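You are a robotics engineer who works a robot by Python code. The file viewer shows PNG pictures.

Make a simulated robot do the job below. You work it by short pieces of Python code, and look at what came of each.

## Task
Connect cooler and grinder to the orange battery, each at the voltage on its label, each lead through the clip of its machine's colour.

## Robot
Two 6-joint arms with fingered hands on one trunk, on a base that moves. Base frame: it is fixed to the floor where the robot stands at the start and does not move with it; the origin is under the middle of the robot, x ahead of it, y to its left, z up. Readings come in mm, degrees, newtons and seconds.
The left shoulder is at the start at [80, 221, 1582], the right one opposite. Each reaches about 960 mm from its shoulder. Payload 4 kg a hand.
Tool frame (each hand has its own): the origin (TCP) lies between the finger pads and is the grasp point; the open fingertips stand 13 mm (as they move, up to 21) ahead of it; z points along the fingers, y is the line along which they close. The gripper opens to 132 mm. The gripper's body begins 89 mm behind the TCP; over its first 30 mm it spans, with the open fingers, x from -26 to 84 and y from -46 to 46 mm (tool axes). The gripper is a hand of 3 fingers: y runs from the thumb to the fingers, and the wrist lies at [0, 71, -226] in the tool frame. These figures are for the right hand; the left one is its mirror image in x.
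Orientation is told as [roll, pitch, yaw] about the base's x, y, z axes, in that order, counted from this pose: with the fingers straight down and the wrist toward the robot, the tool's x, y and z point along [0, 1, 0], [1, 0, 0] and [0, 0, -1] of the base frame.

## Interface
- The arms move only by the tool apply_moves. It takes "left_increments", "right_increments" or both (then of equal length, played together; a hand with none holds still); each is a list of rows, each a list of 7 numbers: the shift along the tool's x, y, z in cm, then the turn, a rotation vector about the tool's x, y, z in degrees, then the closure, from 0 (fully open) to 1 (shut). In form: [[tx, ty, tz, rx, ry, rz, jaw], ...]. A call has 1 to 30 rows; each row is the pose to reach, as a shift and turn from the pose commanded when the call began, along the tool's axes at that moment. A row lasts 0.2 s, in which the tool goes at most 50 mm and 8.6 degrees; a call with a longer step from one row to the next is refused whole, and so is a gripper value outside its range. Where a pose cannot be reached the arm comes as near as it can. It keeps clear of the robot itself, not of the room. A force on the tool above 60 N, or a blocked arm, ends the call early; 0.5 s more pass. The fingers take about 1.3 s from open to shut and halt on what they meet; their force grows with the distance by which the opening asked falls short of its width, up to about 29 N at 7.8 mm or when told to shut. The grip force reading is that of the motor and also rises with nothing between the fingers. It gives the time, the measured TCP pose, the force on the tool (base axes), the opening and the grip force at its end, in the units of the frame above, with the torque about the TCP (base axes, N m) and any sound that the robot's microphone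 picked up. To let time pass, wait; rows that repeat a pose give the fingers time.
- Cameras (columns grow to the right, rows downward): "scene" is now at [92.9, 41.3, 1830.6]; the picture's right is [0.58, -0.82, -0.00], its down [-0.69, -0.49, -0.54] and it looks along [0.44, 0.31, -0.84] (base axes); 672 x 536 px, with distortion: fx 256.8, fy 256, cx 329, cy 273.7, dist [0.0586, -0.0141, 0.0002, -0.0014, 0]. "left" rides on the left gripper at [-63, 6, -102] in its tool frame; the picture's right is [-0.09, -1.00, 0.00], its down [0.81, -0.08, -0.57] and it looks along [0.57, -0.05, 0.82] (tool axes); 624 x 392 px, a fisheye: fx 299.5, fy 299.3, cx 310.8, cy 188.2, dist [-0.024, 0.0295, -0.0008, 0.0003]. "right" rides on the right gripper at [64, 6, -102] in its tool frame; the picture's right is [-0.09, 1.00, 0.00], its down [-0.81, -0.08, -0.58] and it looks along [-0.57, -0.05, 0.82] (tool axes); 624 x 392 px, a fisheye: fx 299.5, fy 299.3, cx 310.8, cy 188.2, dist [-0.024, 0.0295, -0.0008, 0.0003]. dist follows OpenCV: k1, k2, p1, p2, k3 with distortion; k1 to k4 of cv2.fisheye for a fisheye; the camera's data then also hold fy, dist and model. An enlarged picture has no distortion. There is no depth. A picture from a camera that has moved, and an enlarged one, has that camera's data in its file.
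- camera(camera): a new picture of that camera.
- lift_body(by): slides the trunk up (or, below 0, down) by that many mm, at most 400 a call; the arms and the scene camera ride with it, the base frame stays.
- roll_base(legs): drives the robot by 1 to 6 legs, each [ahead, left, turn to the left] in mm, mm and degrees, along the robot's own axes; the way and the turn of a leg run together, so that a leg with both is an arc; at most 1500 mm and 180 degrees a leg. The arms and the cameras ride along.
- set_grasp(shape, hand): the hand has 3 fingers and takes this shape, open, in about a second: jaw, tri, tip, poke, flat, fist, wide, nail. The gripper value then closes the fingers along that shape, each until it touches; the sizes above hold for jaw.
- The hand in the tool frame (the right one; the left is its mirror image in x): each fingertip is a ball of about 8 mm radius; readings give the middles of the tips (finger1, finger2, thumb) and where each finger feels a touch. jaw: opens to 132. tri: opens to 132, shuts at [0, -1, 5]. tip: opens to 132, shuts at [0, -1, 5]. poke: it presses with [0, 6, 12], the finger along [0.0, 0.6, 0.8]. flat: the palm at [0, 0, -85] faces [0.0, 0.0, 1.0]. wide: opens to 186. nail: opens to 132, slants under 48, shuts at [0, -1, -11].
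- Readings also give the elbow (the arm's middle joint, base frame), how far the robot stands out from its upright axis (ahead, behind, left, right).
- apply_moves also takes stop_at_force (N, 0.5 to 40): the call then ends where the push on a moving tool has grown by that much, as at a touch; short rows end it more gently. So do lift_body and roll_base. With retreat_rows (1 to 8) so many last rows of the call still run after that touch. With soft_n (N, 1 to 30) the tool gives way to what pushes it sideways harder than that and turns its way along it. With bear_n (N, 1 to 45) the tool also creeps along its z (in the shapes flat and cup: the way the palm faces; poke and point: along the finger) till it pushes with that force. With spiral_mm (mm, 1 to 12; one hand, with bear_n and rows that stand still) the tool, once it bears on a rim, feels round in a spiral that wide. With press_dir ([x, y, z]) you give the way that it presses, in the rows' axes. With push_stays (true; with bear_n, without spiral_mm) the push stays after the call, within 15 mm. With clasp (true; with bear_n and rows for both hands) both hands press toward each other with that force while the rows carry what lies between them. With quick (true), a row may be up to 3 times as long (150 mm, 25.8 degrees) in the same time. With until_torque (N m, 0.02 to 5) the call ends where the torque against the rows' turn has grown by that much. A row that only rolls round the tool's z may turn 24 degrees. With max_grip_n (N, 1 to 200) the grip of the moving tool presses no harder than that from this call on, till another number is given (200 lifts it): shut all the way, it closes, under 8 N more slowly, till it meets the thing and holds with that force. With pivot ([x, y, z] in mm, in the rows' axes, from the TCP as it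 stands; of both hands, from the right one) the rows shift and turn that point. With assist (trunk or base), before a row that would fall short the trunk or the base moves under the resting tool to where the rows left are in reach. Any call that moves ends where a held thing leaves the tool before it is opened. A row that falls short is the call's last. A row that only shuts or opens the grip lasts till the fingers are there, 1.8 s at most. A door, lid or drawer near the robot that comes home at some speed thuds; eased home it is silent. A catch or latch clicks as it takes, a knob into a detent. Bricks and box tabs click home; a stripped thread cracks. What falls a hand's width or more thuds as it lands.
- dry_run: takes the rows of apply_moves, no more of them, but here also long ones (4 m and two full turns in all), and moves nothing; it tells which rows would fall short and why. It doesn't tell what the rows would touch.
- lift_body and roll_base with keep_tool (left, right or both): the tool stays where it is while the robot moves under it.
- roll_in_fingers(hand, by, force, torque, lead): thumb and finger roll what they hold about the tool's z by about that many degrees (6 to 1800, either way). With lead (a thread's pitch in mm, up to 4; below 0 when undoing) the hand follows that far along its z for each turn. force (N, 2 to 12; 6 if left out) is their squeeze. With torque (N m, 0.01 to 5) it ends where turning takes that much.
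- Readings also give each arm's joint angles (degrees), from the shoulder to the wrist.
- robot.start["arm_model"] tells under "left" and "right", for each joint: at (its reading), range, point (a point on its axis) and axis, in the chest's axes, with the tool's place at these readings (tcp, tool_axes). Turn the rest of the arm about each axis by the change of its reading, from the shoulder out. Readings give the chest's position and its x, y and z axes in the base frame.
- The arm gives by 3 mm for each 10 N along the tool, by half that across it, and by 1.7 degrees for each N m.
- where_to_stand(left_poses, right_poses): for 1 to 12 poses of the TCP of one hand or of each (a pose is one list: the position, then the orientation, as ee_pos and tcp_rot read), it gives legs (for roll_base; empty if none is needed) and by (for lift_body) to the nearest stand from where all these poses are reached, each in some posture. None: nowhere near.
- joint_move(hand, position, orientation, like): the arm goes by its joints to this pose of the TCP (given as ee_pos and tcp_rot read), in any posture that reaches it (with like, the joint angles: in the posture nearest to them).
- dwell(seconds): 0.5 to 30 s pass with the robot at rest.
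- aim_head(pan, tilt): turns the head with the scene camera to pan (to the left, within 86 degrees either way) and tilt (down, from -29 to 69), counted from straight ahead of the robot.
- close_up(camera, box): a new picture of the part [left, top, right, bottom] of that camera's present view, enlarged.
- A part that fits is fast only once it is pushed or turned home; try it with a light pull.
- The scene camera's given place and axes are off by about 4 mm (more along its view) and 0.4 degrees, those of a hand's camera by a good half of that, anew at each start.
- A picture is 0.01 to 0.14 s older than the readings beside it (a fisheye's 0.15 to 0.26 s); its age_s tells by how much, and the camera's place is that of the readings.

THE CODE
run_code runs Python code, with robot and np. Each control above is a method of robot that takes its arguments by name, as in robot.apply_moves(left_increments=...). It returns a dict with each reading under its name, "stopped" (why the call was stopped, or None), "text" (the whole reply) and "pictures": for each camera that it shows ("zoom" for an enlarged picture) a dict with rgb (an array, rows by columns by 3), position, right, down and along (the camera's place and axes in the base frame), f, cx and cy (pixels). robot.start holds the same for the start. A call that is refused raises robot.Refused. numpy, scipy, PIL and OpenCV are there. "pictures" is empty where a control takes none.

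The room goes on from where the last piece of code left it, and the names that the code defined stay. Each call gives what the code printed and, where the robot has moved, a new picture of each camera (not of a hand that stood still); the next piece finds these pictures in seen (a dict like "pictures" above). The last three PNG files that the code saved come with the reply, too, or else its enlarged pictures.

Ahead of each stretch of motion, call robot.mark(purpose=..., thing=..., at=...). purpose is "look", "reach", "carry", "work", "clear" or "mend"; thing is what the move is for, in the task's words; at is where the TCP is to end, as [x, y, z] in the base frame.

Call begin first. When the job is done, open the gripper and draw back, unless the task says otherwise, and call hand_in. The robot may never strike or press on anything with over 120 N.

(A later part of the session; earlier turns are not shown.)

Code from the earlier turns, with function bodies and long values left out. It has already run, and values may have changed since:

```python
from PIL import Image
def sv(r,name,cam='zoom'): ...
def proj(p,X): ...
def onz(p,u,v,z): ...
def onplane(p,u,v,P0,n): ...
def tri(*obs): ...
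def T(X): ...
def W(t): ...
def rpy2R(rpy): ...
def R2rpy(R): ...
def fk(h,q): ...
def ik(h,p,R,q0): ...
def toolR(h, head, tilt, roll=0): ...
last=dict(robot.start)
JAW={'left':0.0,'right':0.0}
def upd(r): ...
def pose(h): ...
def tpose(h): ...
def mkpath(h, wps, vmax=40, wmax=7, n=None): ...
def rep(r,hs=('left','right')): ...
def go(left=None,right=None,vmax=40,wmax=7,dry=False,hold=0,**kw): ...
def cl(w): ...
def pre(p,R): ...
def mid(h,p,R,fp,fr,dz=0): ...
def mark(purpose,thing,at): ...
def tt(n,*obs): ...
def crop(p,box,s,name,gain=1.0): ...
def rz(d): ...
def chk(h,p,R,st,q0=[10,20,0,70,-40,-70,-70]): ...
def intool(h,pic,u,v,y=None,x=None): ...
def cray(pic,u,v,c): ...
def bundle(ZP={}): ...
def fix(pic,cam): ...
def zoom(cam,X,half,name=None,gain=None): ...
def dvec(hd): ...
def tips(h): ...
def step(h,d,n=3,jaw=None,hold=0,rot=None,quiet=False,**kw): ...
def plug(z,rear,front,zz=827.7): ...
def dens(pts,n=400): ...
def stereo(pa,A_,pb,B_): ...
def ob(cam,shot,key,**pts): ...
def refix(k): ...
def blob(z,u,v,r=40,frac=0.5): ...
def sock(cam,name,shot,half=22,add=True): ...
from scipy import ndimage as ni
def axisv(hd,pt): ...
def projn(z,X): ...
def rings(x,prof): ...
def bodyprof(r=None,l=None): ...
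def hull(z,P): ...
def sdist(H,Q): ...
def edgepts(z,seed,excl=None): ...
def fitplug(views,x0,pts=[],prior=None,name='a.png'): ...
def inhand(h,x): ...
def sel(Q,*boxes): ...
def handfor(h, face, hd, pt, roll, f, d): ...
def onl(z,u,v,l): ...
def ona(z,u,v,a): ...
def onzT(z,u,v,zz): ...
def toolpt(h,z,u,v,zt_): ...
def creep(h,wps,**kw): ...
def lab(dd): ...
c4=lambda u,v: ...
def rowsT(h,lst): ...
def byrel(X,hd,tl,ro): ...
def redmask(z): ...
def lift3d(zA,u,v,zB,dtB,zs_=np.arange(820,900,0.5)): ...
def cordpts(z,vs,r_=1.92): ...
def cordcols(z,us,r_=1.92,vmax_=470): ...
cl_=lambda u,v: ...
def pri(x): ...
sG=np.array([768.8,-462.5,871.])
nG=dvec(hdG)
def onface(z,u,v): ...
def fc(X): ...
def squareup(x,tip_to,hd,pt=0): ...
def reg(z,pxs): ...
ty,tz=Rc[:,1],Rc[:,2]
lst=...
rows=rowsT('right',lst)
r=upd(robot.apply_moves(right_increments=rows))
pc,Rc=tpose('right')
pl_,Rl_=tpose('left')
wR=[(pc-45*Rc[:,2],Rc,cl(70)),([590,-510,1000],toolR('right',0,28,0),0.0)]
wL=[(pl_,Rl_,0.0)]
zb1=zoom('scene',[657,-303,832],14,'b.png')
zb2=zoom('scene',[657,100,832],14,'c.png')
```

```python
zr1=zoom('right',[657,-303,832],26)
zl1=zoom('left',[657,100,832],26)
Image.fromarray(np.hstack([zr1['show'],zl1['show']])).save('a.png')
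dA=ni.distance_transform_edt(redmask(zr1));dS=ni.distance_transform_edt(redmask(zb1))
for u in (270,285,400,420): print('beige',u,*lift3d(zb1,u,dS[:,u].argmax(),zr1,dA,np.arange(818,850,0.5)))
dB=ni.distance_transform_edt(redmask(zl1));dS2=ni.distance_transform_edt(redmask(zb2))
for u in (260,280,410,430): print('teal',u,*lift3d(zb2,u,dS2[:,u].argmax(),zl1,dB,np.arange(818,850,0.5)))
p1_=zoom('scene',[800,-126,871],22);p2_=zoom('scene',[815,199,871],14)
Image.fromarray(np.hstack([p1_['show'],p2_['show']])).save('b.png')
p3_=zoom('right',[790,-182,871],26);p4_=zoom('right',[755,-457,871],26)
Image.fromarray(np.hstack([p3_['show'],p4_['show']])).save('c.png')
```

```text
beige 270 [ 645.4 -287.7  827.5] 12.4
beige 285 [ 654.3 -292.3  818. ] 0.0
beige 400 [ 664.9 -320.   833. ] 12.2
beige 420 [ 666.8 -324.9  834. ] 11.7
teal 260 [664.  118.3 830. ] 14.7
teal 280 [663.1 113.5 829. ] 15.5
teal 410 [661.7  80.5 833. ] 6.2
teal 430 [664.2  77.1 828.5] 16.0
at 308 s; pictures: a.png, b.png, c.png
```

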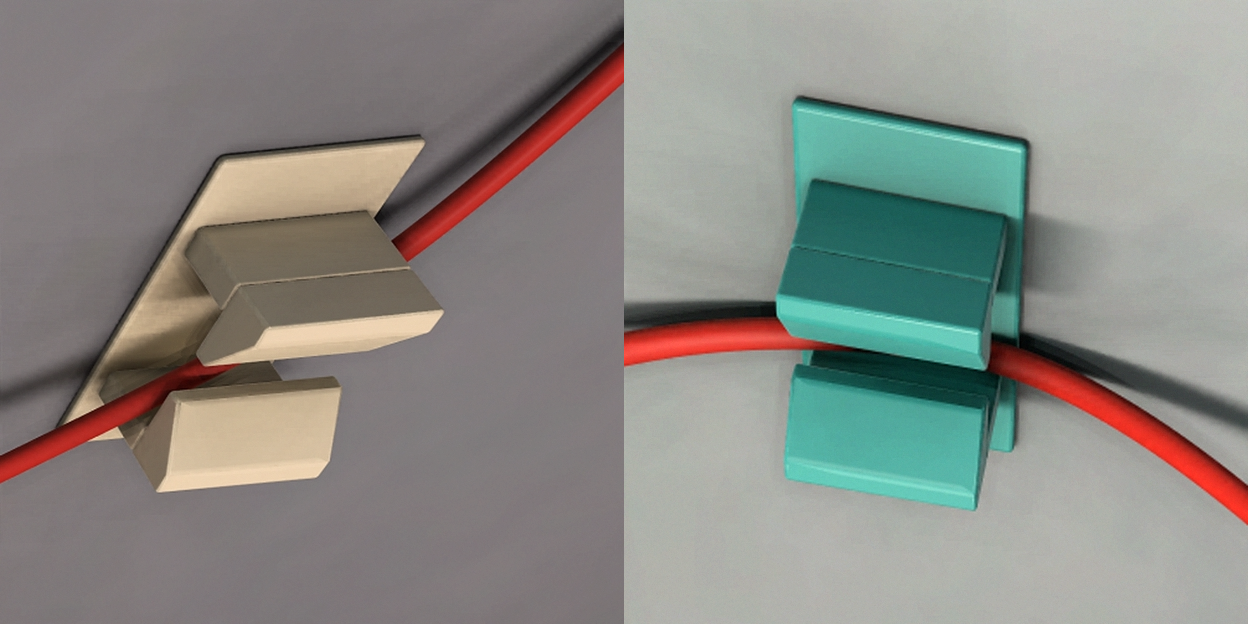

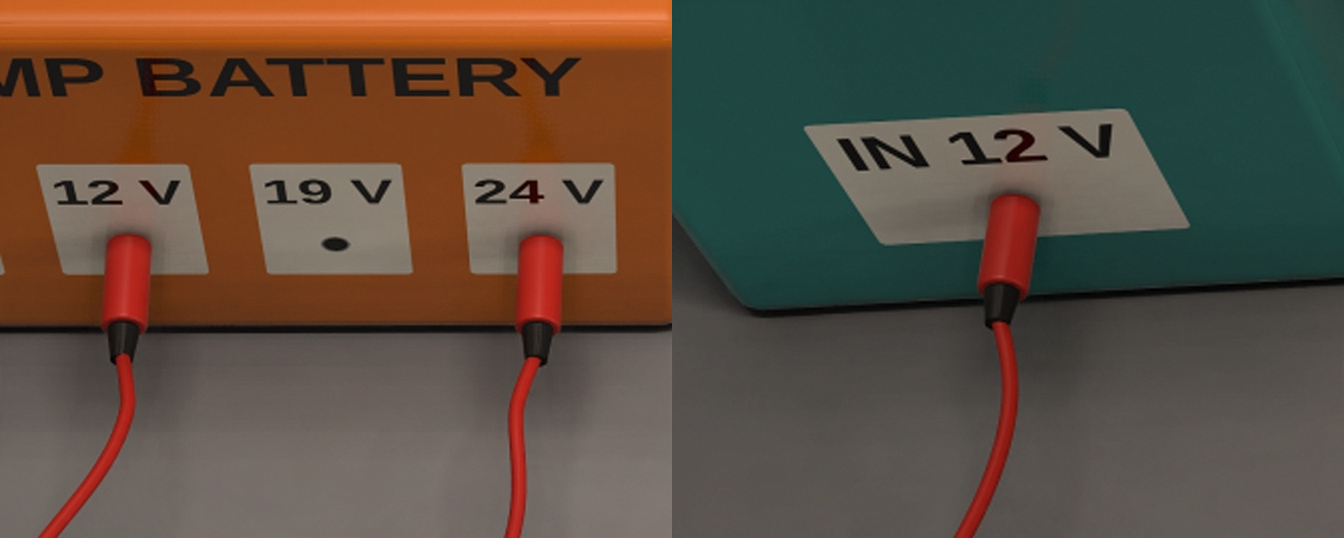

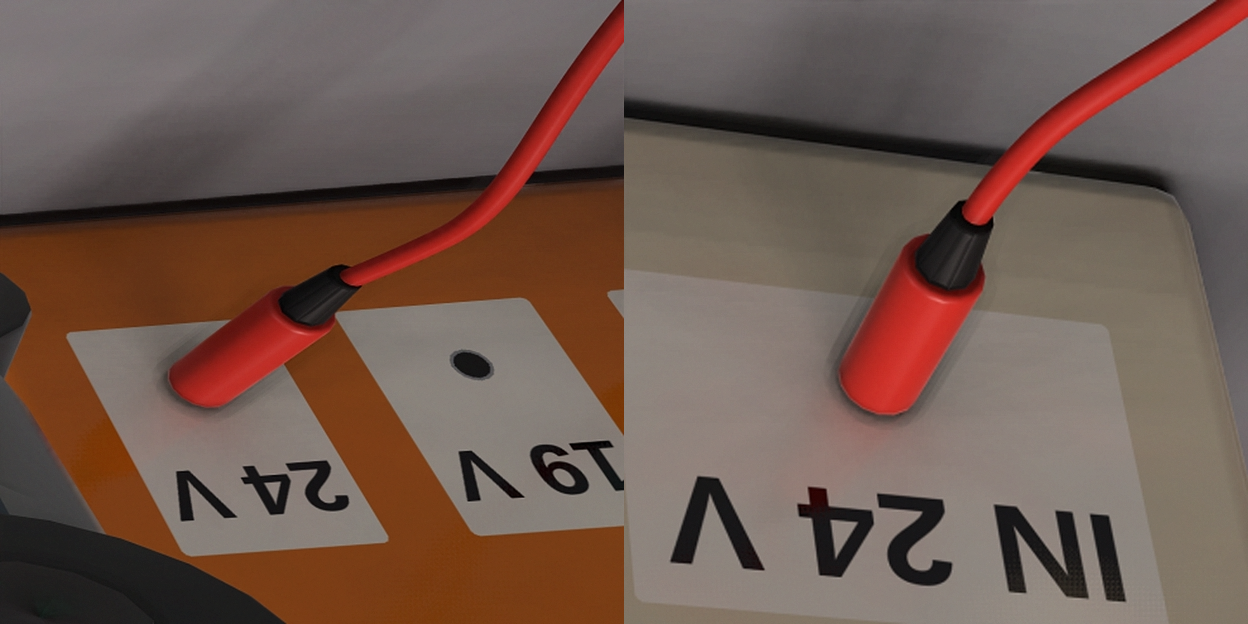

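Request:
hand_in()

```text
Handed in.
```

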